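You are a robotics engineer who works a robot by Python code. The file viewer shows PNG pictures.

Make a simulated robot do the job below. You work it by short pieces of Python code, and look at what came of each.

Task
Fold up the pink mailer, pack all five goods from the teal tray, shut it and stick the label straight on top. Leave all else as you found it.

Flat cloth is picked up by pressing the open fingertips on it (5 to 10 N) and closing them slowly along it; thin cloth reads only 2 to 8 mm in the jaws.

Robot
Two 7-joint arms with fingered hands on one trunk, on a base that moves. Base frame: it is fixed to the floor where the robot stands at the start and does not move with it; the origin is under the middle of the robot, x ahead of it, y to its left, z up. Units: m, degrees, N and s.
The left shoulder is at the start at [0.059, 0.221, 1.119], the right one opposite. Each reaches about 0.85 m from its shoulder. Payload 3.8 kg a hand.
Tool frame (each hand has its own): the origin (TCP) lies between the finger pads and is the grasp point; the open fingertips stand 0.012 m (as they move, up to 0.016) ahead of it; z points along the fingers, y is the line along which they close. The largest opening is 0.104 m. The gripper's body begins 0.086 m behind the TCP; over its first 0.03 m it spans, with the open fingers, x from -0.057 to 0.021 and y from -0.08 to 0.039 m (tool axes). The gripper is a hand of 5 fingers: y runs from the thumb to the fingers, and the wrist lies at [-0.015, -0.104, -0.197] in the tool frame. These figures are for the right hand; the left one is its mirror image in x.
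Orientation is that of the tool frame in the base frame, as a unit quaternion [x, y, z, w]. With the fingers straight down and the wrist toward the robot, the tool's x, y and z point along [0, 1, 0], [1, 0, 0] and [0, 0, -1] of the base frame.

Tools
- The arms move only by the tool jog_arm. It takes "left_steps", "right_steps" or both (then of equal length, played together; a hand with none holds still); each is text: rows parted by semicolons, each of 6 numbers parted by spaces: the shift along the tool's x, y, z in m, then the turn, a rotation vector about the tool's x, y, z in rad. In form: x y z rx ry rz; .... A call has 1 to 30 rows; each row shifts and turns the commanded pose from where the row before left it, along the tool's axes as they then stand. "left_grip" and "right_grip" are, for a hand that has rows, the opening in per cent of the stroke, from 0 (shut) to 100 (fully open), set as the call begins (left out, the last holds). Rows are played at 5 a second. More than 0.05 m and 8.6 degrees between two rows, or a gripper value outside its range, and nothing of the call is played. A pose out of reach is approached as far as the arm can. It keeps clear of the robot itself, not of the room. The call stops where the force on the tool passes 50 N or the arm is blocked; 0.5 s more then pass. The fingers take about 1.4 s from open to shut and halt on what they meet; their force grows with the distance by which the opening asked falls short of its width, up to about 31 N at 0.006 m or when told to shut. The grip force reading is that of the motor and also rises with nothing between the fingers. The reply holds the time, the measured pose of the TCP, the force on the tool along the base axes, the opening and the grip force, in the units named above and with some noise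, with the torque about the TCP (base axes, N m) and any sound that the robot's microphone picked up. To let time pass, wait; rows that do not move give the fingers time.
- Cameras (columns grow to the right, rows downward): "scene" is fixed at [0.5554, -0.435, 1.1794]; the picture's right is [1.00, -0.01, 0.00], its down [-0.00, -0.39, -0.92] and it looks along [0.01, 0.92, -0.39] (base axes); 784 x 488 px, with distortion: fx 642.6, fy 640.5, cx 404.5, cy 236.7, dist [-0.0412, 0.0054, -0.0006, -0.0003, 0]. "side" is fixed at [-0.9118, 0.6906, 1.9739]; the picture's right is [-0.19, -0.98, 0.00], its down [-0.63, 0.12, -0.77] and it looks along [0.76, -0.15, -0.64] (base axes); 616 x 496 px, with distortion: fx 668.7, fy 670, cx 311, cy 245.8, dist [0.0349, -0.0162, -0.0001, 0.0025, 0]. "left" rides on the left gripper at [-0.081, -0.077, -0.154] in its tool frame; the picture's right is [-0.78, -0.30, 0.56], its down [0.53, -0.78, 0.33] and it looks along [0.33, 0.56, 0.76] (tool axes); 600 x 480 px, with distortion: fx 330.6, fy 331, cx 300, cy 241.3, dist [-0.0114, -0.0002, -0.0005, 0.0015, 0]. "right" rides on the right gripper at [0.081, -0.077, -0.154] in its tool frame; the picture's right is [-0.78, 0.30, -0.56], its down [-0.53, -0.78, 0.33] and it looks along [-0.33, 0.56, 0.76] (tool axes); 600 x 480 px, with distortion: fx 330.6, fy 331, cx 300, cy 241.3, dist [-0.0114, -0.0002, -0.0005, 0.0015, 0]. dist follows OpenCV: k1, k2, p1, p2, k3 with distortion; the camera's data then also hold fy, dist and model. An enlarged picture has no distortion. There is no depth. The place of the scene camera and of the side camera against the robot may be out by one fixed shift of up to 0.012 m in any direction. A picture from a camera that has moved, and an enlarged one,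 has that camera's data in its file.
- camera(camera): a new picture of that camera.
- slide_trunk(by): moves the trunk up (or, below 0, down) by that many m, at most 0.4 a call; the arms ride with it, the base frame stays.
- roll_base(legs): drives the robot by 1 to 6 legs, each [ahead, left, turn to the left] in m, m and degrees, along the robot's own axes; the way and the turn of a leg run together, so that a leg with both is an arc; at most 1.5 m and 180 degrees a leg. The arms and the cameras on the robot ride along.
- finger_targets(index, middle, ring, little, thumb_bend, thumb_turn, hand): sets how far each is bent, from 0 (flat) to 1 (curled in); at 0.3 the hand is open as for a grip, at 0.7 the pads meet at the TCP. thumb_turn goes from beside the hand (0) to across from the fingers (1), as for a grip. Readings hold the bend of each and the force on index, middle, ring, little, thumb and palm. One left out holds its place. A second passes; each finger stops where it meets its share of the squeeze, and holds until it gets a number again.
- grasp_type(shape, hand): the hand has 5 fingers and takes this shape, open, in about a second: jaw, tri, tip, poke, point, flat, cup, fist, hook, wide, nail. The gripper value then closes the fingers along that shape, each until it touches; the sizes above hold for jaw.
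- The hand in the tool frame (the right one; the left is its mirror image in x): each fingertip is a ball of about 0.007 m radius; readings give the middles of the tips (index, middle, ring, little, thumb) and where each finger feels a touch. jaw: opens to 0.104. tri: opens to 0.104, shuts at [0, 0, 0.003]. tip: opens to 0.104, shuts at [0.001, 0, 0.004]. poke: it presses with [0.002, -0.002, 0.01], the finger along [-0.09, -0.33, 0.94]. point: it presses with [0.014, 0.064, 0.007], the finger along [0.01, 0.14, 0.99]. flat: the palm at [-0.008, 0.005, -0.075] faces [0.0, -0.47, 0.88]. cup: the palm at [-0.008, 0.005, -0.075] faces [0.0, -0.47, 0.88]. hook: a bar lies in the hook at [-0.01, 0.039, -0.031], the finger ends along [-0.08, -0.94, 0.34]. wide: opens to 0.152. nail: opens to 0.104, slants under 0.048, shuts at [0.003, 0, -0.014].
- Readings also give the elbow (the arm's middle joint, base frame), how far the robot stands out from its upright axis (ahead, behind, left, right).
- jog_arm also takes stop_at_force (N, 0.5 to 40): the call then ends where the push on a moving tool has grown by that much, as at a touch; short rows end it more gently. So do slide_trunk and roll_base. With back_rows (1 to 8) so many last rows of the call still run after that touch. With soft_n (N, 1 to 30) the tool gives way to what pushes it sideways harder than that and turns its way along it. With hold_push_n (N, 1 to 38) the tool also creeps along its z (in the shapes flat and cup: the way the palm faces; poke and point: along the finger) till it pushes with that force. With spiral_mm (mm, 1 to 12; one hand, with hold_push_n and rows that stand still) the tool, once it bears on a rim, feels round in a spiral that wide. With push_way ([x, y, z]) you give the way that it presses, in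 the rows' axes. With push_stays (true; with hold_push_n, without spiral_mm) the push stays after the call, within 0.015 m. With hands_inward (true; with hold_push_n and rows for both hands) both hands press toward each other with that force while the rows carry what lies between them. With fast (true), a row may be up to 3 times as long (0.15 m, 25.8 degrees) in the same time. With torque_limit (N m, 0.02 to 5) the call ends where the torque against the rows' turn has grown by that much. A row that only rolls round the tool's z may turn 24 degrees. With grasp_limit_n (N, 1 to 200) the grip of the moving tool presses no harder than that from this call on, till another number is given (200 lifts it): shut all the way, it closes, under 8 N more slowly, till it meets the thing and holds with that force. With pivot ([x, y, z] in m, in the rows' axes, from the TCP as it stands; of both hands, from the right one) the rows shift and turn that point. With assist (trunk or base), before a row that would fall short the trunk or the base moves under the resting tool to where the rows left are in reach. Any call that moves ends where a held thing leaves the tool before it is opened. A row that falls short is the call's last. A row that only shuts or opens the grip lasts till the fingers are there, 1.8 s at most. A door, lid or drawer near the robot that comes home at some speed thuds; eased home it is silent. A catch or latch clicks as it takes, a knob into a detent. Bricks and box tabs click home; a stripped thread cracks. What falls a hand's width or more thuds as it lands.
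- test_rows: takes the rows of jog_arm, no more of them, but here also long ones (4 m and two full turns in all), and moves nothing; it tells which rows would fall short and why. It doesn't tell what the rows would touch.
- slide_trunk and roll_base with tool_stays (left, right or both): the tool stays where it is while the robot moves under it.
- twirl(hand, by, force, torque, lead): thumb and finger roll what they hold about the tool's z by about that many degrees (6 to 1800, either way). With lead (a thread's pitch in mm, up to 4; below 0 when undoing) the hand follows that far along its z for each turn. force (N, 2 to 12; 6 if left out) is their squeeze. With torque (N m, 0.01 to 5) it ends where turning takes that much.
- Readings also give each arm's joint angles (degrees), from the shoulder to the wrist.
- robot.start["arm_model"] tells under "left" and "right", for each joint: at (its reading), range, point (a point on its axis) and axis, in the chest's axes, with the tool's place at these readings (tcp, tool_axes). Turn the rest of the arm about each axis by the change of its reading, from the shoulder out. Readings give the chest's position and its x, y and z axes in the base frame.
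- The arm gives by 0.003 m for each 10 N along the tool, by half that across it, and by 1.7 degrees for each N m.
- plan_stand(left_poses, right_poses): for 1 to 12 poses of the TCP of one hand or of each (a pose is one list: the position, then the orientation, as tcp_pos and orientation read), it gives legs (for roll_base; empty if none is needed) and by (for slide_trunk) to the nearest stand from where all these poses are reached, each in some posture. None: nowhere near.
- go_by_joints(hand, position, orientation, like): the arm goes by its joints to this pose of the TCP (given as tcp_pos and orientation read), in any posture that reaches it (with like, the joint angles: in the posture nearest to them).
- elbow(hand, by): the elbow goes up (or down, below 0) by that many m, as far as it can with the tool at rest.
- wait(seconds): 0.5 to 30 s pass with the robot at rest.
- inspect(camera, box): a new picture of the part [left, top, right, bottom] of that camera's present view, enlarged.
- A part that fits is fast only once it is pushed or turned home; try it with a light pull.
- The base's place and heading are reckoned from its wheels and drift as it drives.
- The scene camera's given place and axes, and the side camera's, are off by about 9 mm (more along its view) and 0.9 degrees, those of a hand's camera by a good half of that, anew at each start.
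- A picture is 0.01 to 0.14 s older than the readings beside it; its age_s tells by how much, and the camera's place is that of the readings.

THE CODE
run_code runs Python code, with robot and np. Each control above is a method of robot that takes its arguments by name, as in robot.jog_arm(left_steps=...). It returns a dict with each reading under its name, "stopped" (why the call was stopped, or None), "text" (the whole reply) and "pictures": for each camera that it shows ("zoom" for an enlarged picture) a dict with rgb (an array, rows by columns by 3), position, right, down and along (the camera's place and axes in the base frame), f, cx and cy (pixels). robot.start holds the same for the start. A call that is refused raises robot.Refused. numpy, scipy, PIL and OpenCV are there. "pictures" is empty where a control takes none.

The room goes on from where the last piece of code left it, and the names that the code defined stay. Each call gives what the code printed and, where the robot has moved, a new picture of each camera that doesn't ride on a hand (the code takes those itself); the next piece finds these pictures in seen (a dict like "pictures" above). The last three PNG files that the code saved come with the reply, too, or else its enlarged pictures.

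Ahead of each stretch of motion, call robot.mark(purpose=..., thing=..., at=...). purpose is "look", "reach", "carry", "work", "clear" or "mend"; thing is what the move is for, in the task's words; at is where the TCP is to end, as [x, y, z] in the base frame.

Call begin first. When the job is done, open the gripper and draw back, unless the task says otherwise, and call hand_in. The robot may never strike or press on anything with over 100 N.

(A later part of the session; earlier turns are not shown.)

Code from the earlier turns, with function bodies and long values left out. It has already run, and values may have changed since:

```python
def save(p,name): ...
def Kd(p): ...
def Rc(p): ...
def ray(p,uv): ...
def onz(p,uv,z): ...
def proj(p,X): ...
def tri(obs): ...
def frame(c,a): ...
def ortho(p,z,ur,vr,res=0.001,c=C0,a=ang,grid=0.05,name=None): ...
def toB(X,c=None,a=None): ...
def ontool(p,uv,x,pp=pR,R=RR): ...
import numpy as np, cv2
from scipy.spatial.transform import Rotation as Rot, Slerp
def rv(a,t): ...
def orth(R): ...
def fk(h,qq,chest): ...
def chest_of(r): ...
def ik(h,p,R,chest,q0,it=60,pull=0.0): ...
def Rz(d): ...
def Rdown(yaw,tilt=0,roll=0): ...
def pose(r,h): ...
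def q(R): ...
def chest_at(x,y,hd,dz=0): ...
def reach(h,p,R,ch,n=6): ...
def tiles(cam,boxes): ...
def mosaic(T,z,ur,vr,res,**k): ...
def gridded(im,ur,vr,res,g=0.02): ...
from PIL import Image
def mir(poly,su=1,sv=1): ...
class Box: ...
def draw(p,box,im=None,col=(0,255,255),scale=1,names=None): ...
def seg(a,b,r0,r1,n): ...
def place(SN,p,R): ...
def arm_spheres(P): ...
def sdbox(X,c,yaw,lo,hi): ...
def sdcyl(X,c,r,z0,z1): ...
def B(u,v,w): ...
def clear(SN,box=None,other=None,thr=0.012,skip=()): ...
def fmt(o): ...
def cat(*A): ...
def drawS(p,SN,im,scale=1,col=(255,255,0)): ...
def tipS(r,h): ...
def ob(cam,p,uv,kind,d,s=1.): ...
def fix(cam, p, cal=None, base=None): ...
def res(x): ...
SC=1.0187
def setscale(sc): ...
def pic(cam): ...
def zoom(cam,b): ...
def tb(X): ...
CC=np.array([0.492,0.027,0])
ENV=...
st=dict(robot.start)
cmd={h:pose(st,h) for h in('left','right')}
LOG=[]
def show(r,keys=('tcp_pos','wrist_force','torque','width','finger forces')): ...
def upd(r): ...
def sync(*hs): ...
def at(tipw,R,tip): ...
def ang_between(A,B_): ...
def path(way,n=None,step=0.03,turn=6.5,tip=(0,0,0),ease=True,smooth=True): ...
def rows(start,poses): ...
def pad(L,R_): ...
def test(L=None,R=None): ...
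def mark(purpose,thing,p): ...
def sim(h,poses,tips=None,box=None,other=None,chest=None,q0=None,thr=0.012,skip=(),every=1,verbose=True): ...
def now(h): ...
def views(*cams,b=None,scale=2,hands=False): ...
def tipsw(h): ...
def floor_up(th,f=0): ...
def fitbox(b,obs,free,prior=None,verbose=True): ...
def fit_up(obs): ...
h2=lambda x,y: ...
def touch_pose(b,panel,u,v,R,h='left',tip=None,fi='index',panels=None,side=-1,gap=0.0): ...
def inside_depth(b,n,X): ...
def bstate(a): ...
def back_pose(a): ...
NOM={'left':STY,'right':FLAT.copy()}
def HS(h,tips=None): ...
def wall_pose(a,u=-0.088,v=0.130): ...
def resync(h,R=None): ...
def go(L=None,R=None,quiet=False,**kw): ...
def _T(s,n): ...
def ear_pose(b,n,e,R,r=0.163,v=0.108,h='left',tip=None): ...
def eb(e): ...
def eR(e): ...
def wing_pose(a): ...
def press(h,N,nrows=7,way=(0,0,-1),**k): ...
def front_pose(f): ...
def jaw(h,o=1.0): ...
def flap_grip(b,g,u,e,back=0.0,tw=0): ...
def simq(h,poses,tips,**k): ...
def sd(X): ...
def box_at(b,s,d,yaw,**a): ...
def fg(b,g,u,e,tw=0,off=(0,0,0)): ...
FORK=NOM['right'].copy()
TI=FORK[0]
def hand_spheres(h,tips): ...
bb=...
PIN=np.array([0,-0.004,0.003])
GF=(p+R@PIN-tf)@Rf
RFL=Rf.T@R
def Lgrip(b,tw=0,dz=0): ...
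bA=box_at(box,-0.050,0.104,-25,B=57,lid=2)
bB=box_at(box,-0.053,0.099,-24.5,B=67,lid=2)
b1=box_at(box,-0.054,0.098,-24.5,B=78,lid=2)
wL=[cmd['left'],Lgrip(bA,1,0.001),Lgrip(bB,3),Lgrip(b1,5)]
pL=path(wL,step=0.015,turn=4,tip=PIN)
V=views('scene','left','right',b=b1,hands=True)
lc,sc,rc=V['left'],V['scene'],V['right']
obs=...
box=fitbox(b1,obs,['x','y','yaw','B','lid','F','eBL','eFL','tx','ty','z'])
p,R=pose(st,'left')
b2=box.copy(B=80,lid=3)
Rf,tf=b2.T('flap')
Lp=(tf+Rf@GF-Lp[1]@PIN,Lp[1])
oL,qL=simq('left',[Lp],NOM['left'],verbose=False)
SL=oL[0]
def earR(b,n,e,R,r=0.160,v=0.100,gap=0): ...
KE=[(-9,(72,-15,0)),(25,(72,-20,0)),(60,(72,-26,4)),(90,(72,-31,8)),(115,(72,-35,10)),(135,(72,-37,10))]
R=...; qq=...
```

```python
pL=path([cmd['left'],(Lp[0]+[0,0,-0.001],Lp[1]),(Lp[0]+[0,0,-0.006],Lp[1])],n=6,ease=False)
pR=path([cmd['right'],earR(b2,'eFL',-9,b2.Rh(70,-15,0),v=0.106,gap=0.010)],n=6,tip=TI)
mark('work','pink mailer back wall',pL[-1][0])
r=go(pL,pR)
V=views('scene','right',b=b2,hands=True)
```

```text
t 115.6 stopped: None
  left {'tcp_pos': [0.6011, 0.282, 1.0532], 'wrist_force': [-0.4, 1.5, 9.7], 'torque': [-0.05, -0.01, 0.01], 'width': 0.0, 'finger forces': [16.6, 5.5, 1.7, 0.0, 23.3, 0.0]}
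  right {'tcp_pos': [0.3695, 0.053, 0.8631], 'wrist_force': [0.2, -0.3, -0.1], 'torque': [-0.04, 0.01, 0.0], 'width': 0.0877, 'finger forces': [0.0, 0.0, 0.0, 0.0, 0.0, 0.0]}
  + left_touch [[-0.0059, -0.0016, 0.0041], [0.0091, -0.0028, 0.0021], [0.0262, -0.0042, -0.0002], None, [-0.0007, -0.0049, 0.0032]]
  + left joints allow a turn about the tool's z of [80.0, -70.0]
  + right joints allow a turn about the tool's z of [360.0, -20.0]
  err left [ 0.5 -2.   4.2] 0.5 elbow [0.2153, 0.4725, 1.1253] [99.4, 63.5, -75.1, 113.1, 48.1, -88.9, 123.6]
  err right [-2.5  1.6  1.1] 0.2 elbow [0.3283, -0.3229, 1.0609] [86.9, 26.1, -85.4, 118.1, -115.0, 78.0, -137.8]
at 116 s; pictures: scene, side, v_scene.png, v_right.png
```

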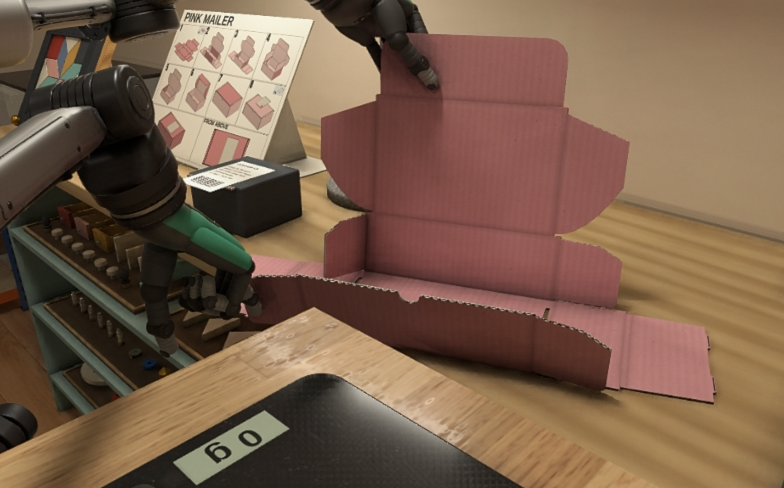

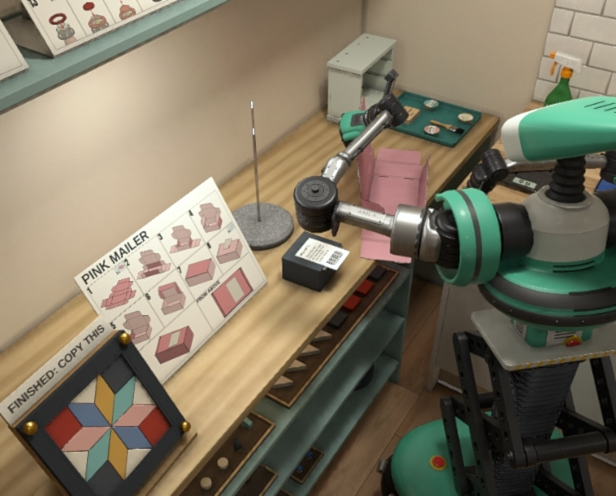

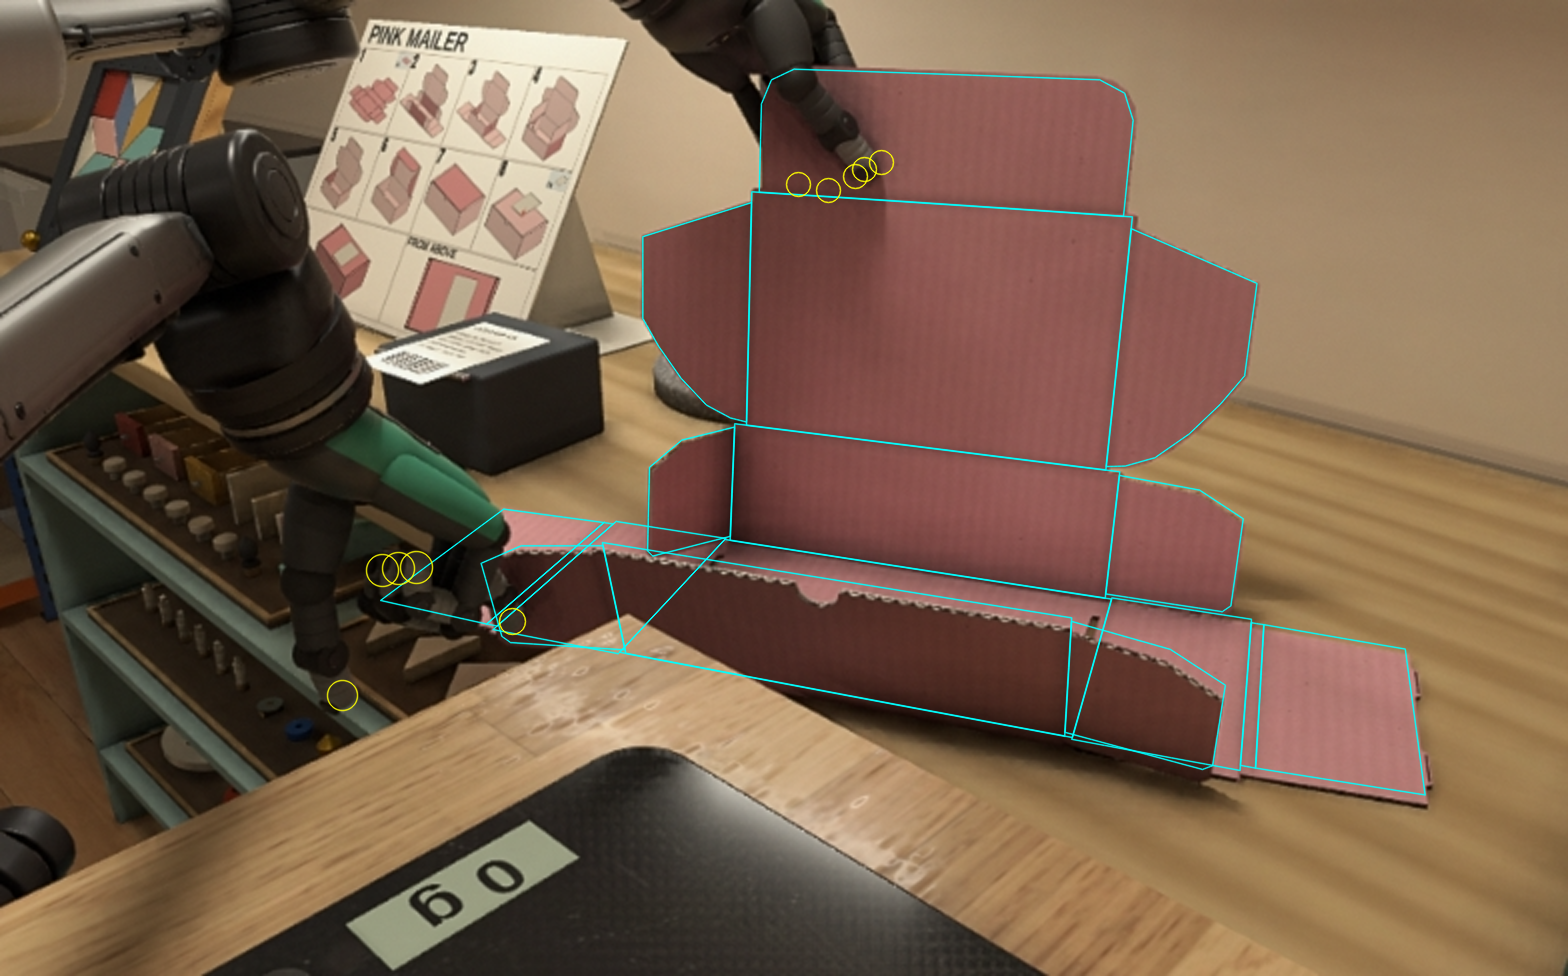

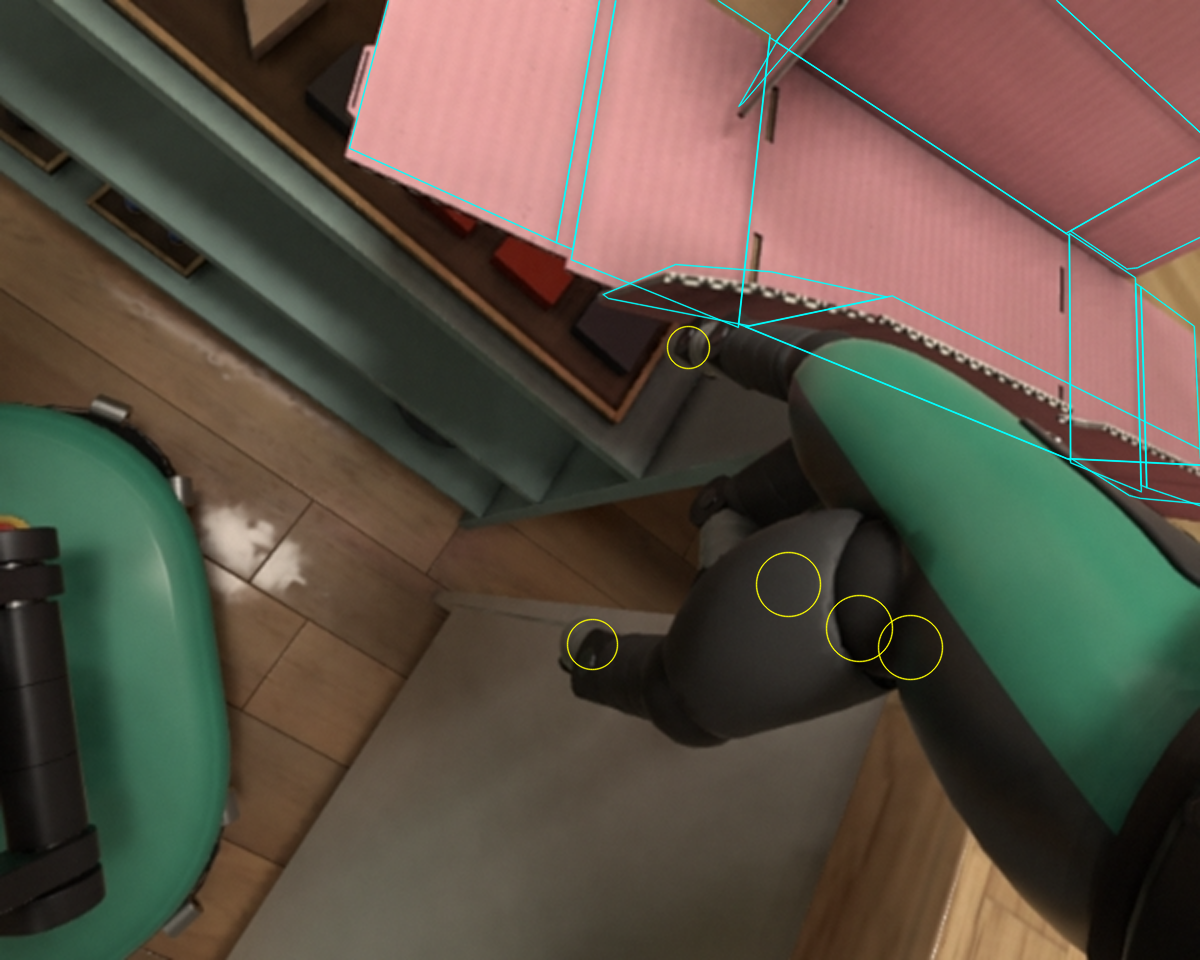

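```python
box=b2.copy(F=76); box.c=box.P(0,-0.002,0); SL=now('left')
KE=[(-9,(70,-15,0),.106),(10,(70,-18,-1),.106),(30,(70,-22,-3),.106),(50,(69,-26,-6),.105),(70,(68,-30,-8),.103),(90,(67,-34,-11),.100),(108,(66,-37,-13),.097),(124,(66,-39,-14),.095),(139,(66,-40,-15),.093)]
W=[earR(box,'eFL',e,box.Rh(*o),v=v) for e,o,v in KE]
simq('right',W,FORK,box=[box.copy(eFL=min(e,135)) for e,o,v in KE],other=SL,thr=0.012)
pR=path([cmd['right']]+W,tip=TI,step=0.011,turn=4); print(len(pR))
test(None,pR)
```

```text
0  index/eFL:0 
   1  index/eFL:0 
   2  index/eFL:0 
   3  index/eFL:0 
   4  index/eFL:0 
   5  index/eFL:0 
   6  index/eFL:0 middle/eFL:10 
   7  index/eFL:0 middle/eFL:7 
   8  index/eFL:-3 middle/eFL:6 middle/F:11 ('q', [98.0, -11.0, -89.0, 64.0, -104.0, 100.0, -152.0], 'elb', [-0.14, -0.38, 0.29])
15
every row is in reach
right fingertips at the last pose, as now bent (base frame): [[0.504, 0.159, 0.855], [0.471, 0.133, 0.95], [0.481, 0.125, 0.96], [0.491, 0.119, 0.966], [0.44, 0.099, 0.909]]
at 116 s; pictures: scene, side
```

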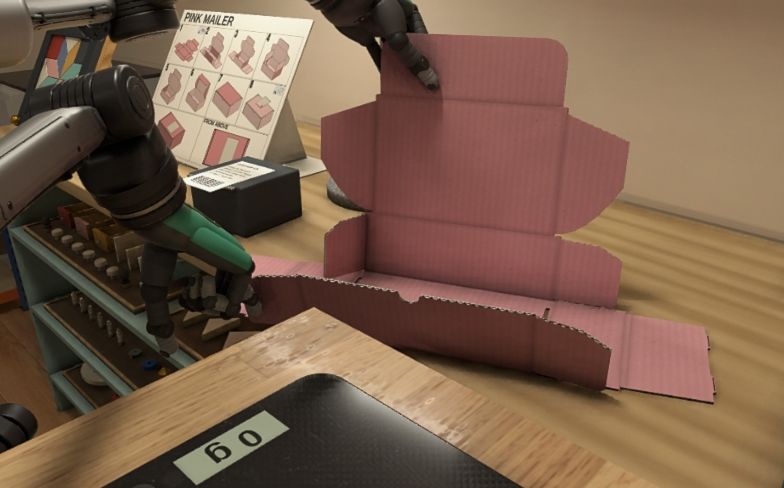

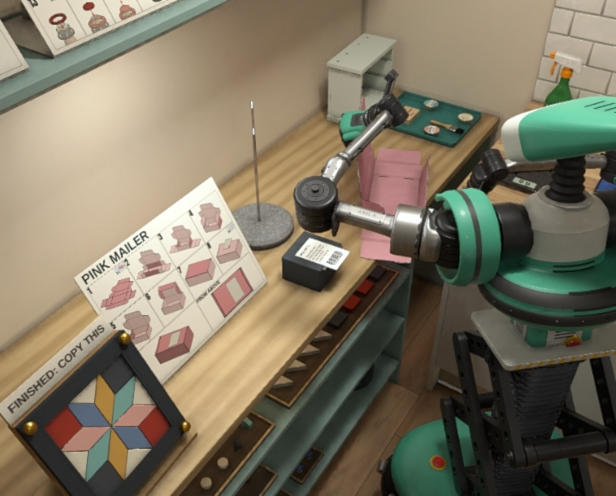

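```python
mark('work','pink mailer front-left ear',pR[-1][0])
r=go(None,pR)
print(box.inv(tipsw('right')[[0,4]]).round(4),st['right_fingertips'][0])
V=views('scene','right',b=box.copy(eFL=135),hands=True)
```

```text
t 119.1 stopped: None
  left {'tcp_pos': [0.6013, 0.2822, 1.0532], 'wrist_force': [1.1, 1.2, 9.2], 'torque': [-0.01, -0.02, 0.0], 'width': 0.0, 'finger forces': [15.4, 5.4, 1.9, 0.0, 22.5, 0.0]}
  right {'tcp_pos': [0.4504, 0.1078, 0.9007], 'wrist_force': [-1.2, 0.9, -0.3], 'torque': [0.02, 0.0, 0.07], 'width': 0.0992, 'finger forces': [0.8, 0.0, 0.1, 0.0, 0.0, 0.0]}
  + left_touch [[-0.0074, -0.0006, 0.0042], [0.0117, -0.0041, 0.0015], [0.0257, -0.0051, -0.0009], None, [-0.0013, -0.0065, 0.0029]]
  + right_touch [[0.0057, 0.0952, -0.0199], None, None, None, None]
  + right joints allow a turn about the tool's z of [40.0, -20.0]
  err right [-3.3  1.1  0.5] 0.3 elbow [0.3406, -0.1384, 1.1209] [100.0, -10.9, -91.4, 63.7, -100.6, 98.7, -151.8]
[[-0.0874 -0.0269  0.031 ]
 [-0.1295 -0.1183  0.0842]] [0.0122, 0.0947, -0.0226]
at 119 s; pictures: scene, side, v_scene.png, v_right.png
```

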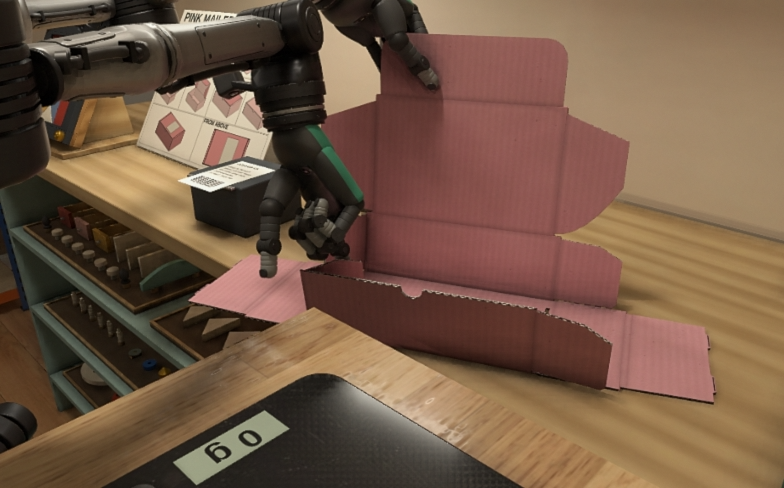

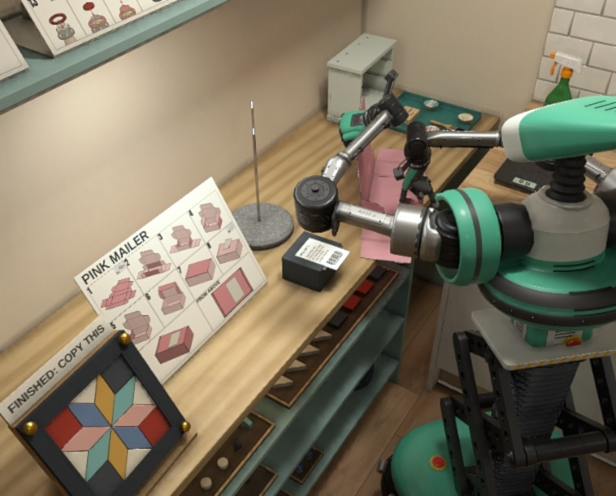

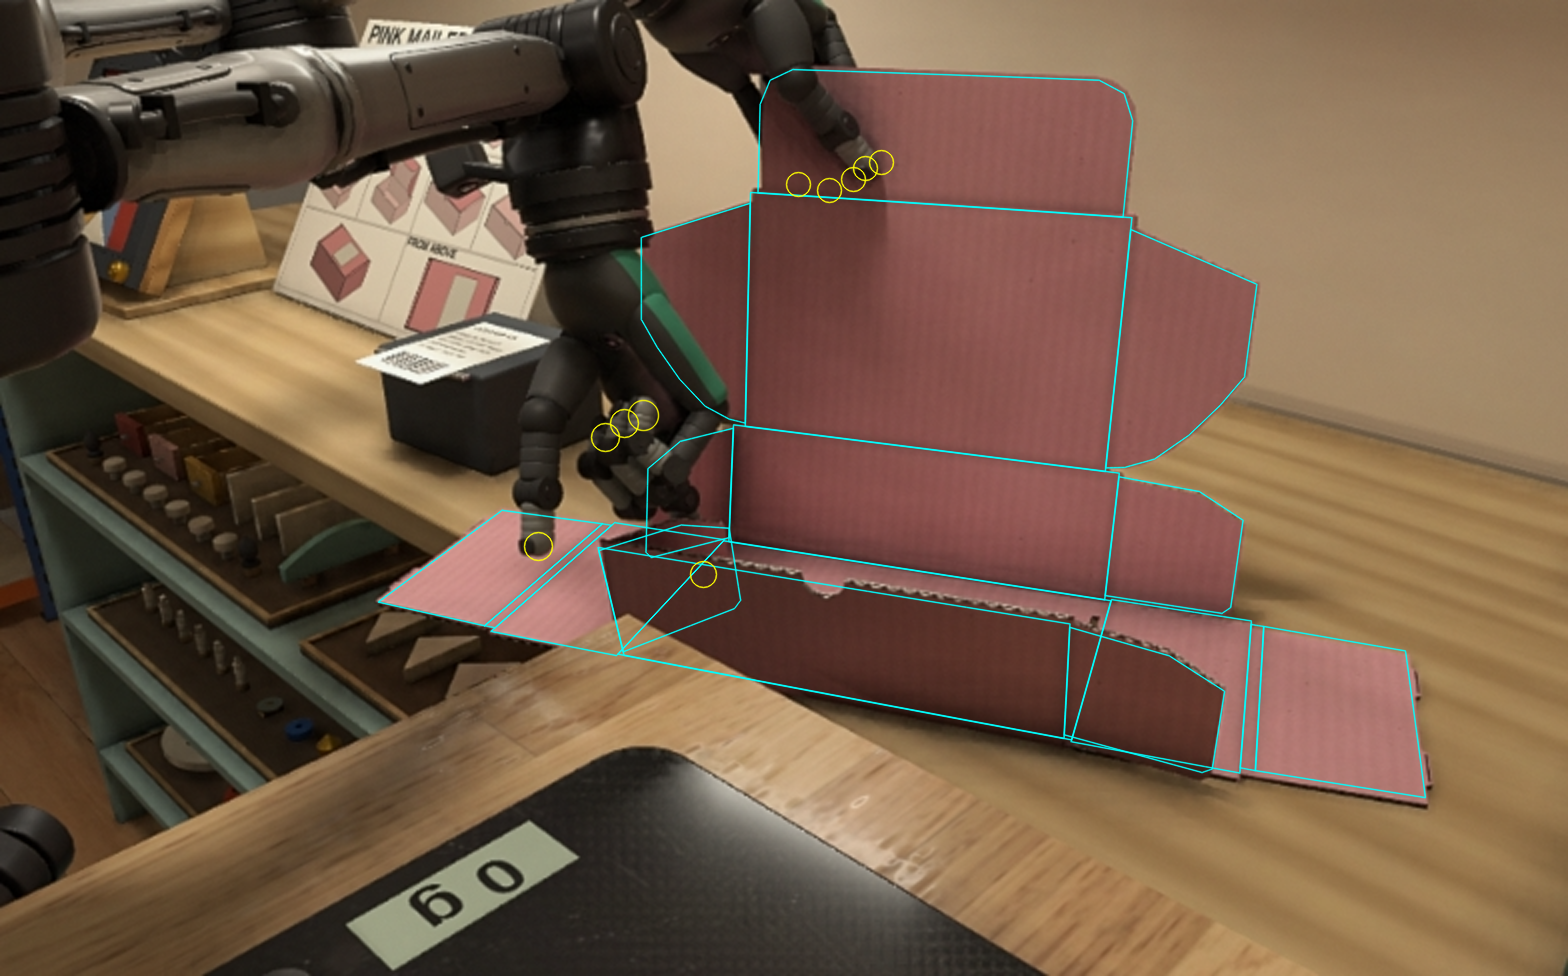

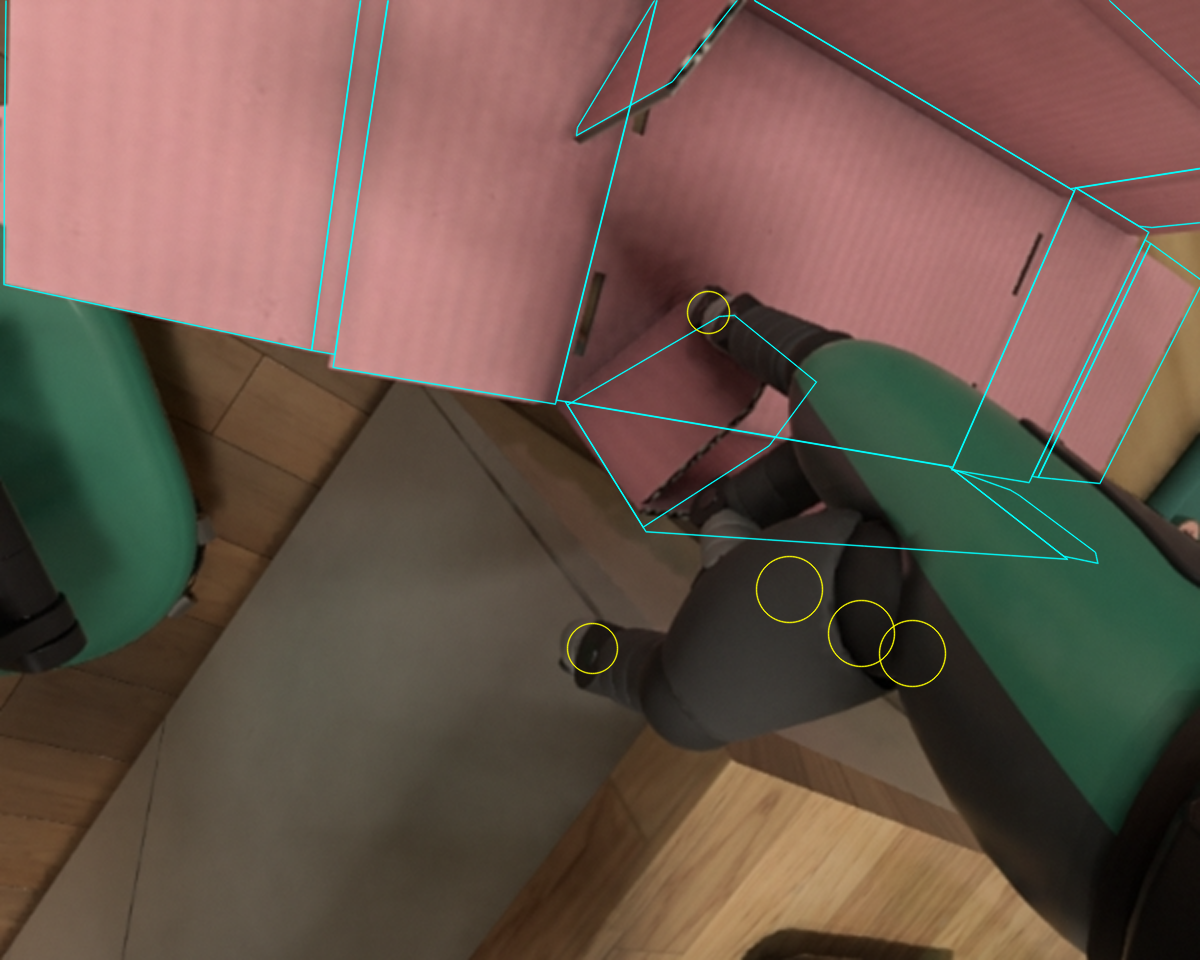

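```python
rc,sc=V['right'],V['scene']
best=[]
for F in np.arange(74,86,1.):
  for e in np.arange(110,136,1.):
    b=box.copy(F=F,eFL=e); er=0
    # distance of picked pixels to the projected edges
    for uv,a,c in ((h2(680,311),(-112.5,-72),(-175,-72)),(h2(762,386),(-112.5,-140),(-155,-137.5)),(h2(650,503),(-112.5,-140),(-155,-137.5))):
        A,Bp=proj(rc,[b.pt('eFL',a[0]*SC/1e3,a[1]*SC/1e3,-0.002),b.pt('eFL',c[0]*SC/1e3,c[1]*SC/1e3,-0.002)]); d=(Bp-A)/np.linalg.norm(Bp-A); w=uv-A; er+=(w[0]*d[1]-w[1]*d[0])**2
    er+=((proj(rc,b.pt('F',-0.1146,-0.1447,-0.002))[0]-h2(639,513))**2).sum()
    best.append((er,F,e))
print(sorted(best)[:3])
print(box.inv(pose(st,'right')[0]+pose(st,'right')[1]@TI))
```

```text
[(np.float64(86.48178295464898), np.float64(82.0), np.float64(126.0)), (np.float64(86.78284981439448), np.float64(82.0), np.float64(125.0)), (np.float64(90.67631038443041), np.float64(82.0), np.float64(127.0))]
[[-0.0907 -0.04    0.0308]]
at 119 s; pictures: none, as the robot has not moved
```

```python
def touch(b,panel,u,v,R,h='right',tips=None,fi=('index',),panels=None,side=-1,gap=0.,k=0):
    tips=NOM[h] if tips is None else tips; S,N=hand_spheres(h,tips); S=S[np.isin(N,fi)]; tip=np.array(tips[k])
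    Rp,tp=b.T(panel); n=side*Rp[:,2]; X0=b.pt(panel,u,v,-0.0015); last=None
    for d in np.arange(0.07,0.0,-0.0005):
        p=X0+n*d-R@tip; C=S[:,:3]@R.T+p
        if min((b.dist(m,C)-S[:,3]).min() for m in panels or [panel])<=0: break
    return p+n*gap,R
box=box.copy(F=79,eFL=70)
SL=now('left')
KB=[(149,(66,-40,-15),.093),(124,(66,-37,-13),.093),(100,(67,-33,-10),.094),(80,(68,-28,-7),.094),(58,(69,-22,-4),.094)]
W=[earR(box,'eFL',e,box.Rh(*o),v=v) for e,o,v in KB]
W2=[at(box.P(-0.19,-0.058,0.036),box.Rh(70,-6,0),TI),at(box.P(-0.238,-0.092,0.022),box.Rh(73,14,0),TI),at(box.P(-0.252,-0.092,-0.012),box.Rh(75,26,0),TI),at(box.P(-0.248,-0.06,-0.028),box.Rh(75,30,0),TI),touch(box,'iL',-0.243,-0.030,box.Rh(75,30,0),gap=0.003)]
pa=path([cmd['right']]+W,tip=TI,step=0.016,turn=5); pb=path([W[-1]]+W2,tip=TI,step=0.022,turn=6)
pR=path([cmd['right']]+W+W2,tip=TI,step=0.018,turn=6); print(len(pR))
o,qq=simq('right',pb,FORK,box=box,other=SL,thr=0.012)
print(box.inv(W2[-1][0]+W2[-1][1]@TI))
test(None,pR)
UP=[(0,(75,30,0),-.030),(15,(75,29,0),-.030),(30,(75,28,0),-.030),(45,(76,26,0),-.030),(60,(77,24,-2),-.030),(75,(78,21,-5),-.031),(90,(78,18,-8),-.032)]
WU=[touch(box.copy(oL=a),'iL',-0.243-0.008*a/90,v,box.Rh(*o),panels=['iL','sL','oL']) for a,o,v in UP]
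o,qq=simq('right',WU,FORK,box=[box.copy(oL=a) for a,_,_ in UP],other=SL,thr=0.015,q0=qq)
print([box.inv(p+R@TI)[0].round(3).tolist() for p,R in WU])
```

```text
21
   6 IKERR 4  
   7 IKERR 33 elbow/counter:-1 upper/counter:-1 
   8 IKERR 39 elbow/counter:-10 upper/counter:-10 
   9 IKERR 42 elbow/counter:-14 upper/counter:-14 
   10 IKERR 44 elbow/counter:-14 upper/counter:-14 
   11 IKERR 45 elbow/counter:-13 upper/counter:-13 index/iL:10 
   12 IKERR 45 elbow/counter:-11 upper/counter:-11 index/iL:7 
   13 IKERR 44 elbow/counter:-9 upper/counter:-9 index/iL:3 ('q', [5.0, 18.0, -49.0, 113.0, -162.0, 33.0, -170.0], 'elb', [-0.28, -0.63, 0.03])
[[-0.243  -0.03   -0.0345]]
right hand would fall short: row 13, 14, 15, 16, 17, 18, 19 (row 13: joint 5 at its end (1 is at the shoulder); short by 0.012 m and 4.0 degrees; another posture of the arm reaches the last pose; with assist the robot looks for a place from which the rows are in reach)
right fingertips at the last pose, as now bent (base frame): [[0.362, 0.228, 0.803], [0.318, 0.129, 0.783], [0.327, 0.116, 0.787], [0.336, 0.107, 0.79], [0.323, 0.153, 0.726]]
   0 IKERR 44 elbow/counter:-9 upper/counter:-9 index/iL:0 
   1 IKERR 43 elbow/counter:-6 upper/counter:-6 index/iL:0 
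   2 IKERR 37 elbow/counter:-4 upper/counter:-4 index/iL:0 
   3 IKERR 15 elbow/counter:-3 upper/counter:-3 index/iL:0 
   4  elbow/counter:-12 upper/counter:-12 index/iL:0 
   5  elbow/counter:-53 upper/counter:-53 fore/counter:-7 index/iL:0 elbow/scale:2 
   6  elbow/counter:-46 upper/counter:-46 elbow/scale:-29 fore/scale:-1 index/iL:0 upper/scale:12 fore/counter:13 ('q', [49.0, 19.0, -52.0, 121.0, -148.0, 70.0, -170.0], 'elb', [-0.17, -0.55, 0.09])
[[-0.243, -0.03, -0.031], [-0.247, -0.03, 0.005], [-0.241, -0.03, 0.043], [-0.224, -0.03, 0.077], [-0.196, -0.03, 0.105], [-0.162, -0.031, 0.124], [-0.128, -0.032, 0.133]]
at 119 s; pictures: scene, side
```

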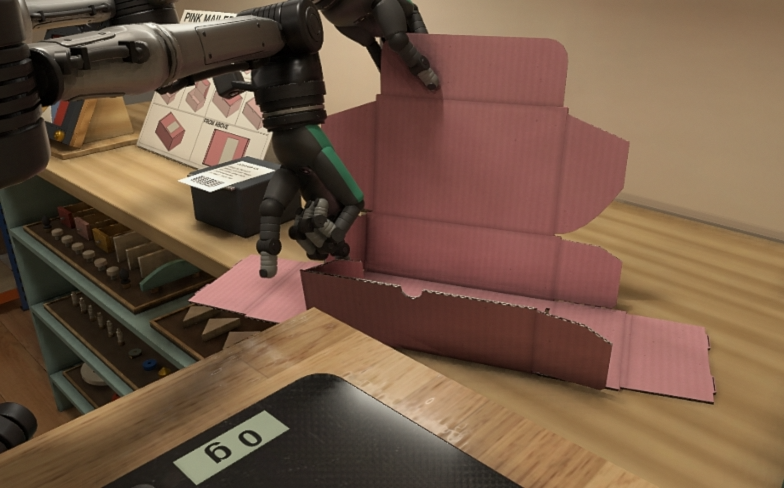

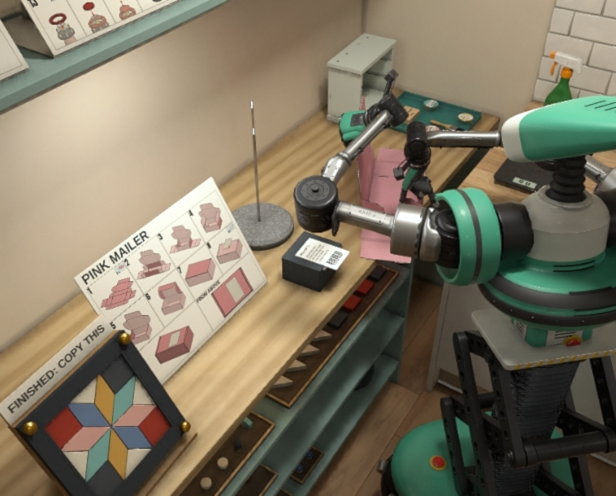

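```python
pp,RR,P,Ax=fk('right',np.radians(st['right_joint angles']),chest_of(st)); FA=RR.T@Ax[6]; FA*=np.sign(FA[2]); print(FA,RR.T@(P[5]-pp),RR.T@(P[6]-pp))
def Rf_(b,hd,sig,rho=0):
    return b.Rh(hd,90-sig-np.degrees(np.arctan2(FA[1],FA[2])))@rv(FA,np.radians(rho))
q0=simq('right',pa,FORK,verbose=False)[1]
for hd,sig,rho in((90,38,20),(90,35,35),(95,35,35),(100,33,40),(105,32,45),(95,40,30),(85,42,20),(100,36,55)):
    R=Rf_(box,hd,sig,rho); e=touch(box,'iL',-0.243,-0.032,R,gap=0.003)
    ps=path([W[-1],at(box.P(-0.235,-0.095,0.02),Slerp([0,1],Rot.from_matrix([W[-1][1],R]))(0.75).as_matrix(),TI),at(box.P(-0.243,-0.09,-0.008),R,TI),e],tip=TI,step=0.022,turn=6)
    print(hd,sig,rho,box.inv(e[0]+R@TI).round(3),len(ps)); o,qq=simq('right',ps,FORK,box=box,other=SL,thr=0.010,q0=q0,every=100)
```

```text
[-0.      0.6018  0.7986] [-0.0151 -0.1044 -0.1973] [-0.015  -0.0713 -0.1533]
90 38 20 [[-0.243 -0.032 -0.046]] 12
   11  elbow/scale:-29 fore/scale:-24 elbow/counter:-18 fore/counter:-17 upper/counter:0 index/iL:3 ('q', [64.0, 27.0, -97.0, 114.0, -158.0, 37.0, -122.0], 'elb', [-0.13, -0.57, 0.14])
90 35 35 [[-0.243 -0.032 -0.043]] 13
   12  elbow/counter:-42 fore/counter:-37 upper/counter:-32 elbow/scale:-12 fore/scale:-7 index/iL:2 ('q', [54.0, 28.0, -91.0, 115.0, -162.0, 37.0, -113.0], 'elb', [-0.16, -0.59, 0.1])
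95 35 35 [[-0.243 -0.032 -0.043]] 13
   12  elbow/counter:-31 fore/counter:-30 elbow/scale:-28 fore/scale:-23 upper/counter:-13 index/iL:2 ('q', [60.0, 28.0, -94.0, 113.0, -153.0, 31.0, -119.0], 'elb', [-0.14, -0.59, 0.12])
100 33 40 [[-0.243 -0.032 -0.041]] 13
   12  elbow/scale:-36 elbow/counter:-32 fore/counter:-31 fore/scale:-31 upper/counter:-12 index/iL:2 ('q', [60.0, 29.0, -93.0, 111.0, -141.0, 26.0, -128.0], 'elb', [-0.14, -0.59, 0.12])
105 32 45 [[-0.243 -0.032 -0.041]] 14
   13  elbow/scale:-44 fore/scale:-39 fore/counter:-33 elbow/counter:-29 upper/counter:-7 index/iL:2 ('q', [61.0, 29.0, -93.0, 108.0, -125.0, 23.0, -140.0], 'elb', [-0.14, -0.59, 0.13])
95 40 30 [[-0.243 -0.032 -0.048]] 12
   11  elbow/scale:-33 fore/scale:-28 elbow/counter:-15 fore/counter:-14 upper/counter:1 index/iL:2 ('q', [64.0, 27.0, -96.0, 113.0, -147.0, 36.0, -124.0], 'elb', [-0.13, -0.57, 0.14])
85 42 20 [[-0.243 -0.032 -0.05 ]] 12
   11  elbow/scale:-21 fore/scale:-14 elbow/counter:-10 fore/counter:-7 index/iL:3 upper/counter:6 ('q', [66.0, 24.0, -99.0, 116.0, -160.0, 46.0, -113.0], 'elb', [-0.13, -0.56, 0.14])
100 36 55 [[-0.243 -0.032 -0.045]] 14
   13  elbow/counter:-34 fore/counter:-31 elbow/scale:-26 fore/scale:-21 upper/counter:-20 index/iL:2 ('q', [58.0, 28.0, -91.0, 113.0, -142.0, 32.0, -113.0], 'elb', [-0.15, -0.59, 0.12])
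at 119 s; pictures: none, as the robot has not moved
```

```python
last=None
for r in [robot.start]+LOG:
    qa=np.array(r['right_joint angles'])
    if last is not None and np.abs(qa-last).max()<3: continue
    p,R=pose(r,'right'); f=R@FA; w=p+R@np.array([-0.015,-0.104,-0.197])
    pred=''
    if last is not None:
        qq=np.radians(last)
        for pp_,RR_ in path([lastp,(p,R)]): qq,e,P=ik('right',pp_,RR_,chest_of(r),qq)
        pred=(P[3]-np.array(r['right_elbow'])).round(3)
    print(r.get('t'),'wrist',w.round(2),'hd %.0f slope %.0f'%(np.degrees(np.arctan2(f[1],f[0])),-np.degrees(np.arcsin(f[2]))),'elb',np.round(r['right_elbow'],2),qa.round(0).tolist(),'pred-real',pred)
    last=qa; lastp=(p,R)
```

```text
0.0 wrist [ 0.41 -0.02  1.21] hd -0 slope 53 elb [ 0.33 -0.33  1.11] [97.0, 27.0, -72.0, 108.0, -124.0, 98.0, -108.0] pred-real 
5.2 wrist [ 0.34 -0.03  1.01] hd 47 slope 61 elb [ 0.3  -0.35  1.01] [76.0, 32.0, -86.0, 121.0, -132.0, 70.0, -137.0] pred-real [ 0.003 -0.002  0.009]
9.3 wrist [0.4  0.01 1.14] hd 47 slope 61 elb [ 0.34 -0.3   1.07] [88.0, 22.0, -75.0, 108.0, -115.0, 79.0, -144.0] pred-real [-0.003  0.001  0.003]
15.4 wrist [0.44 0.07 1.19] hd 47 slope 61 elb [ 0.35 -0.24  1.1 ] [95.0, 9.0, -72.0, 90.0, -110.0, 82.0, -149.0] pred-real [-0.002  0.    -0.   ]
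16.8 wrist [ 0.38 -0.02  1.19] hd 47 slope 61 elb [ 0.33 -0.32  1.09] [91.0, 26.0, -69.0, 113.0, -109.0, 86.0, -143.0] pred-real [-0.    -0.005  0.004]
24.5 wrist [0.51 0.02 1.06] hd 49 slope 56 elb [ 0.34 -0.26  1.04] [83.0, 14.0, -77.0, 80.0, -117.0, 62.0, -164.0] pred-real [-0.001  0.    -0.003]
25.7 wrist [0.51 0.02 1.03] hd 50 slope 56 elb [ 0.33 -0.26  1.03] [80.0, 13.0, -79.0, 79.0, -119.0, 59.0, -164.0] pred-real [ 0.002 -0.002 -0.   ]
27.4 wrist [0.5  0.01 1.  ] hd 49 slope 54 elb [ 0.33 -0.27  1.02] [78.0, 14.0, -80.0, 79.0, -122.0, 55.0, -163.0] pred-real [-0.004  0.001 -0.002]
56.7 wrist [ 0.38 -0.11  1.14] hd 49 slope 59 elb [ 0.27 -0.42  1.07] [86.0, 47.0, -71.0, 126.0, -108.0, 74.0, -152.0] pred-real [-0.001 -0.001 -0.003]
59.5 wrist [0.51 0.03 1.05] hd 50 slope 65 elb [ 0.34 -0.26  1.05] [85.0, 13.0, -81.0, 79.0, -113.0, 69.0, -163.0] pred-real [-0.002  0.001 -0.001]
61.4 wrist [0.5  0.02 1.03] hd 49 slope 62 elb [ 0.34 -0.27  1.04] [82.0, 15.0, -82.0, 82.0, -116.0, 64.0, -161.0] pred-real [-0.002 -0.001 -0.002]
79.5 wrist [0.45 0.07 1.03] hd 48 slope 62 elb [ 0.34 -0.24  1.03] [82.0, 9.0, -84.0, 86.0, -121.0, 66.0, -151.0] pred-real [-0.003  0.002 -0.001]
83.3 wrist [ 0.29 -0.02  1.01] hd 33 slope 65 elb [ 0.3  -0.35  1.01] [76.0, 32.0, -92.0, 129.0, -137.0, 80.0, -115.0] pred-real [-0.004 -0.    -0.004]
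87.9 wrist [0.43 0.01 1.09] hd 57 slope 66 elb [ 0.33 -0.31  1.07] [88.0, 23.0, -82.0, 103.0, -109.0, 73.0, -157.0] pred-real [ 0.001  0.002 -0.   ]
90.8 wrist [0.47 0.07 1.09] hd 61 slope 74 elb [ 0.35 -0.23  1.08] [90.0, 8.0, -84.0, 81.0, -103.0, 78.0, -168.0] pred-real [-0.004 -0.001  0.001]
93.3 wrist [ 0.43 -0.01  1.09] hd 57 slope 66 elb [ 0.33 -0.32  1.07] [88.0, 25.0, -82.0, 104.0, -108.0, 73.0, -158.0] pred-real [-0.004 -0.002 -0.   ]
95.1 wrist [0.48 0.05 1.1 ] hd 56 slope 71 elb [ 0.35 -0.25  1.08] [91.0, 11.0, -82.0, 83.0, -104.0, 76.0, -164.0] pred-real [ 0.001 -0.001 -0.002]
98.6 wrist [ 0.44 -0.01  1.08] hd 55 slope 65 elb [ 0.33 -0.32  1.06] [87.0, 25.0, -83.0, 102.0, -110.0, 71.0, -158.0] pred-real [-0.002 -0.     0.001]
103.2 wrist [ 0.32 -0.01  1.09] hd 55 slope 65 elb [ 0.32 -0.34  1.07] [86.0, 30.0, -85.0, 126.0, -116.0, 76.0, -138.0] pred-real [-0.     0.    -0.001]
115.6 wrist [0.35 0.01 1.08] hd 50 slope 68 elb [ 0.33 -0.32  1.06] [87.0, 26.0, -85.0, 118.0, -115.0, 78.0, -138.0] pred-real [-0.001  0.001  0.   ]
119.1 wrist [0.45 0.17 1.11] hd -56 slope 75 elb [ 0.34 -0.14  1.12] [100.0, -11.0, -91.0, 64.0, -101.0, 99.0, -152.0] pred-real [-0.002  0.    -0.006]
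at 119 s; pictures: none, as the robot has not moved
```

```python
print(st['right_bend'])
def envmin(o,keys=('scale','counter','bench','disp','pole')):
    return {k:int(1000*min((ENV[k](S[:,:3])-S[:,3]).min() for S,N in o)) for k in keys}
def raise_elbow(h,qq,dz,ch=None):
    ch=ch or chest_of(st); p,R,P,Ax=fk(h,qq,ch); z0=P[3][2]
    for k in range(200):
        pp,RR,P,Ax=fk(h,qq,ch)
        if abs(P[3][2]-z0)>=abs(dz): break
        J=np.r_[np.cross(Ax,pp-P).T,Ax.T]; nv=np.linalg.svd(J)[2][-1]
        s=np.sign((fk(h,qq+1e-3*nv,ch)[2][3][2]-P[3][2])*dz); qq=ik(h,p,R,ch,qq+s*0.02*nv)[0]
    return qq
for dz in (0,0.07):
  q1=raise_elbow('right',q0,dz) if dz else q0
  print('dz',dz,np.degrees(q1).round(0))
  for hd,sig,rho in((85,42,0),(90,42,15),(85,47,0),(90,47,20),(80,52,0),(85,52,20),(80,57,0)):
    R=Rf_(box,hd,sig,rho); e=touch(box,'iL',-0.246,-0.037,R,gap=0.003)
    ps=path([W[-1],at(box.P(-0.235,-0.095,0.02),Slerp([0,1],Rot.from_matrix([W[-1][1],R]))(0.75).as_matrix(),TI),at(box.P(-0.246,-0.09,-0.008),R,TI),e],tip=TI,step=0.022,turn=6)
    o,qq=simq('right',ps,FORK,q0=q1,verbose=False); er=ik('right',*e,chest_of(st),qq)
    print(hd,sig,rho,box.inv(e[0]+R@TI).round(3),envmin(o),np.degrees(qq).round(0),'err',round(er[1],3),'elb',er[2][3].round(2))
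```

```text
[0.0, 1.0, 1.0, 1.0, 0.64, 1.0]
dz 0 [  94.    9.  -89.   98. -108.   82. -140.]
85 42 0 [[-0.246 -0.037 -0.046]] {'scale': -11, 'counter': 8, 'bench': 23, 'disp': 130, 'pole': 381} [  72.   25. -102.  116. -158.   44. -131.] err 0.0 elb [ 0.3  -0.32  0.99]
90 42 15 [[-0.246 -0.037 -0.046]] {'scale': -21, 'counter': -1, 'bench': 23, 'disp': 130, 'pole': 381} [  68.   26.  -99.  115. -153.   41. -127.] err 0.0 elb [ 0.29 -0.32  0.98]
85 47 0 [[-0.246 -0.037 -0.052]] {'scale': 0, 'counter': 19, 'bench': 23, 'disp': 130, 'pole': 381} [  74.   22. -102.  115. -150.   48. -134.] err 0.0 elb [ 0.31 -0.31  1.  ]
90 47 20 [[-0.246 -0.037 -0.052]] {'scale': -12, 'counter': 6, 'bench': 23, 'disp': 130, 'pole': 381} [  70.   24.  -98.  115. -147.   46. -124.] err 0.0 elb [ 0.3  -0.31  0.98]
80 52 0 [[-0.246 -0.037 -0.058]] {'scale': 12, 'counter': 29, 'bench': 23, 'disp': 130, 'pole': 382} [  77.   18. -103.  115. -148.   56. -128.] err 0.0 elb [ 0.32 -0.29  1.  ]
85 52 20 [[-0.246 -0.037 -0.058]] {'scale': 0, 'counter': 16, 'bench': 23, 'disp': 130, 'pole': 382} [  73.   20. -100.  115. -146.   55. -117.] err 0.0 elb [ 0.31 -0.29  0.99]
80 57 0 [[-0.246 -0.037 -0.064]] {'scale': 22, 'counter': 39, 'bench': 23, 'disp': 130, 'pole': 382} [  79.   15. -102.  112. -140.   59. -131.] err 0.0 elb [ 0.33 -0.27  1.01]
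dz 0.07 [ 110.    7. -103.   98.  -95.   68. -137.]
85 42 0 [[-0.246 -0.037 -0.046]] {'scale': 24, 'counter': 32, 'bench': 23, 'disp': 130, 'pole': 381} [  85.   21. -113.  116. -162.   40. -115.] err 0.0 elb [ 0.33 -0.3   1.04]
90 42 15 [[-0.246 -0.037 -0.046]] {'scale': 17, 'counter': 26, 'bench': 23, 'disp': 130, 'pole': 381} [  83.   22. -112.  115. -158.   36. -109.] err 0.0 elb [ 0.32 -0.31  1.03]
85 47 0 [[-0.246 -0.037 -0.052]] {'scale': 44, 'counter': 51, 'bench': 23, 'disp': 130, 'pole': 381} [  90.   17. -115.  115. -152.   41. -116.] err 0.0 elb [ 0.34 -0.28  1.06]
90 47 20 [[-0.246 -0.037 -0.052]] {'scale': 31, 'counter': 39, 'bench': 23, 'disp': 130, 'pole': 381} [  86.   19. -113.  115. -149.   39. -107.] err 0.0 elb [ 0.33 -0.29  1.04]
80 52 0 [[-0.246 -0.037 -0.058]] {'scale': 63, 'counter': 69, 'bench': 23, 'disp': 130, 'pole': 382} [  93.   13. -116.  115. -146.   47. -111.] err 0.0 elb [ 0.34 -0.26  1.08]
85 52 20 [[-0.246 -0.037 -0.058]] {'scale': 48, 'counter': 58, 'bench': 23, 'disp': 130, 'pole': 382} [  89.   15. -114.  115. -145.   46. -100.] err 0.0 elb [ 0.34 -0.27  1.06]
80 57 0 [[-0.246 -0.037 -0.064]] {'scale': 75, 'counter': 81, 'bench': 23, 'disp': 130, 'pole': 382} [  95.   10. -115.  112. -137.   48. -116.] err 0.0 elb [ 0.35 -0.25  1.09]
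at 119 s; pictures: none, as the robot has not moved
```

```python
pa=path([cmd['right']]+W,tip=TI,step=0.012,turn=4.5); print(len(pa))
mark('work','pink mailer front-left ear',pa[-1][0])
r=go(None,pa)
print(st['right_bend'],st['right_fingertips'][0])
V=views('scene','right',b=box,hands=True)
```

```text
9
t 121.4 stopped: None
  left {'tcp_pos': [0.6013, 0.2822, 1.0532], 'wrist_force': [0.3, 1.8, 9.9], 'torque': [-0.05, -0.02, -0.02], 'width': 0.0, 'finger forces': [15.6, 5.1, 1.9, 0.1, 22.1, 0.1]}
  right {'tcp_pos': [0.3987, 0.1093, 0.8738], 'wrist_force': [0.1, 0.3, 0.5], 'torque': [0.02, 0.0, 0.03], 'width': 0.1081, 'finger forces': [0.4, 0.0, 0.0, 0.1, 0.1, 0.0]}
  + left_touch [[-0.0073, -0.0014, 0.0034], [0.0106, -0.0036, 0.0013], [0.0266, -0.0044, 0.0], None, [0.0005, -0.0052, 0.0033]]
  + right_touch [[0.0005, 0.1084, -0.0331], None, None, None, None]
  + right joints allow a turn about the tool's z of [90.0, -20.0]
  err right [-1.5  1.4  0.4] 0.3 elbow [0.3528, -0.2335, 1.0995] [94.4, 8.6, -89.1, 97.9, -107.7, 81.9, -139.2]
[0.0, 1.0, 1.0, 1.0, 0.64, 1.0] [0.0064, 0.102, -0.0324]
at 121 s; pictures: scene, side, v_scene.png, v_right.png
```

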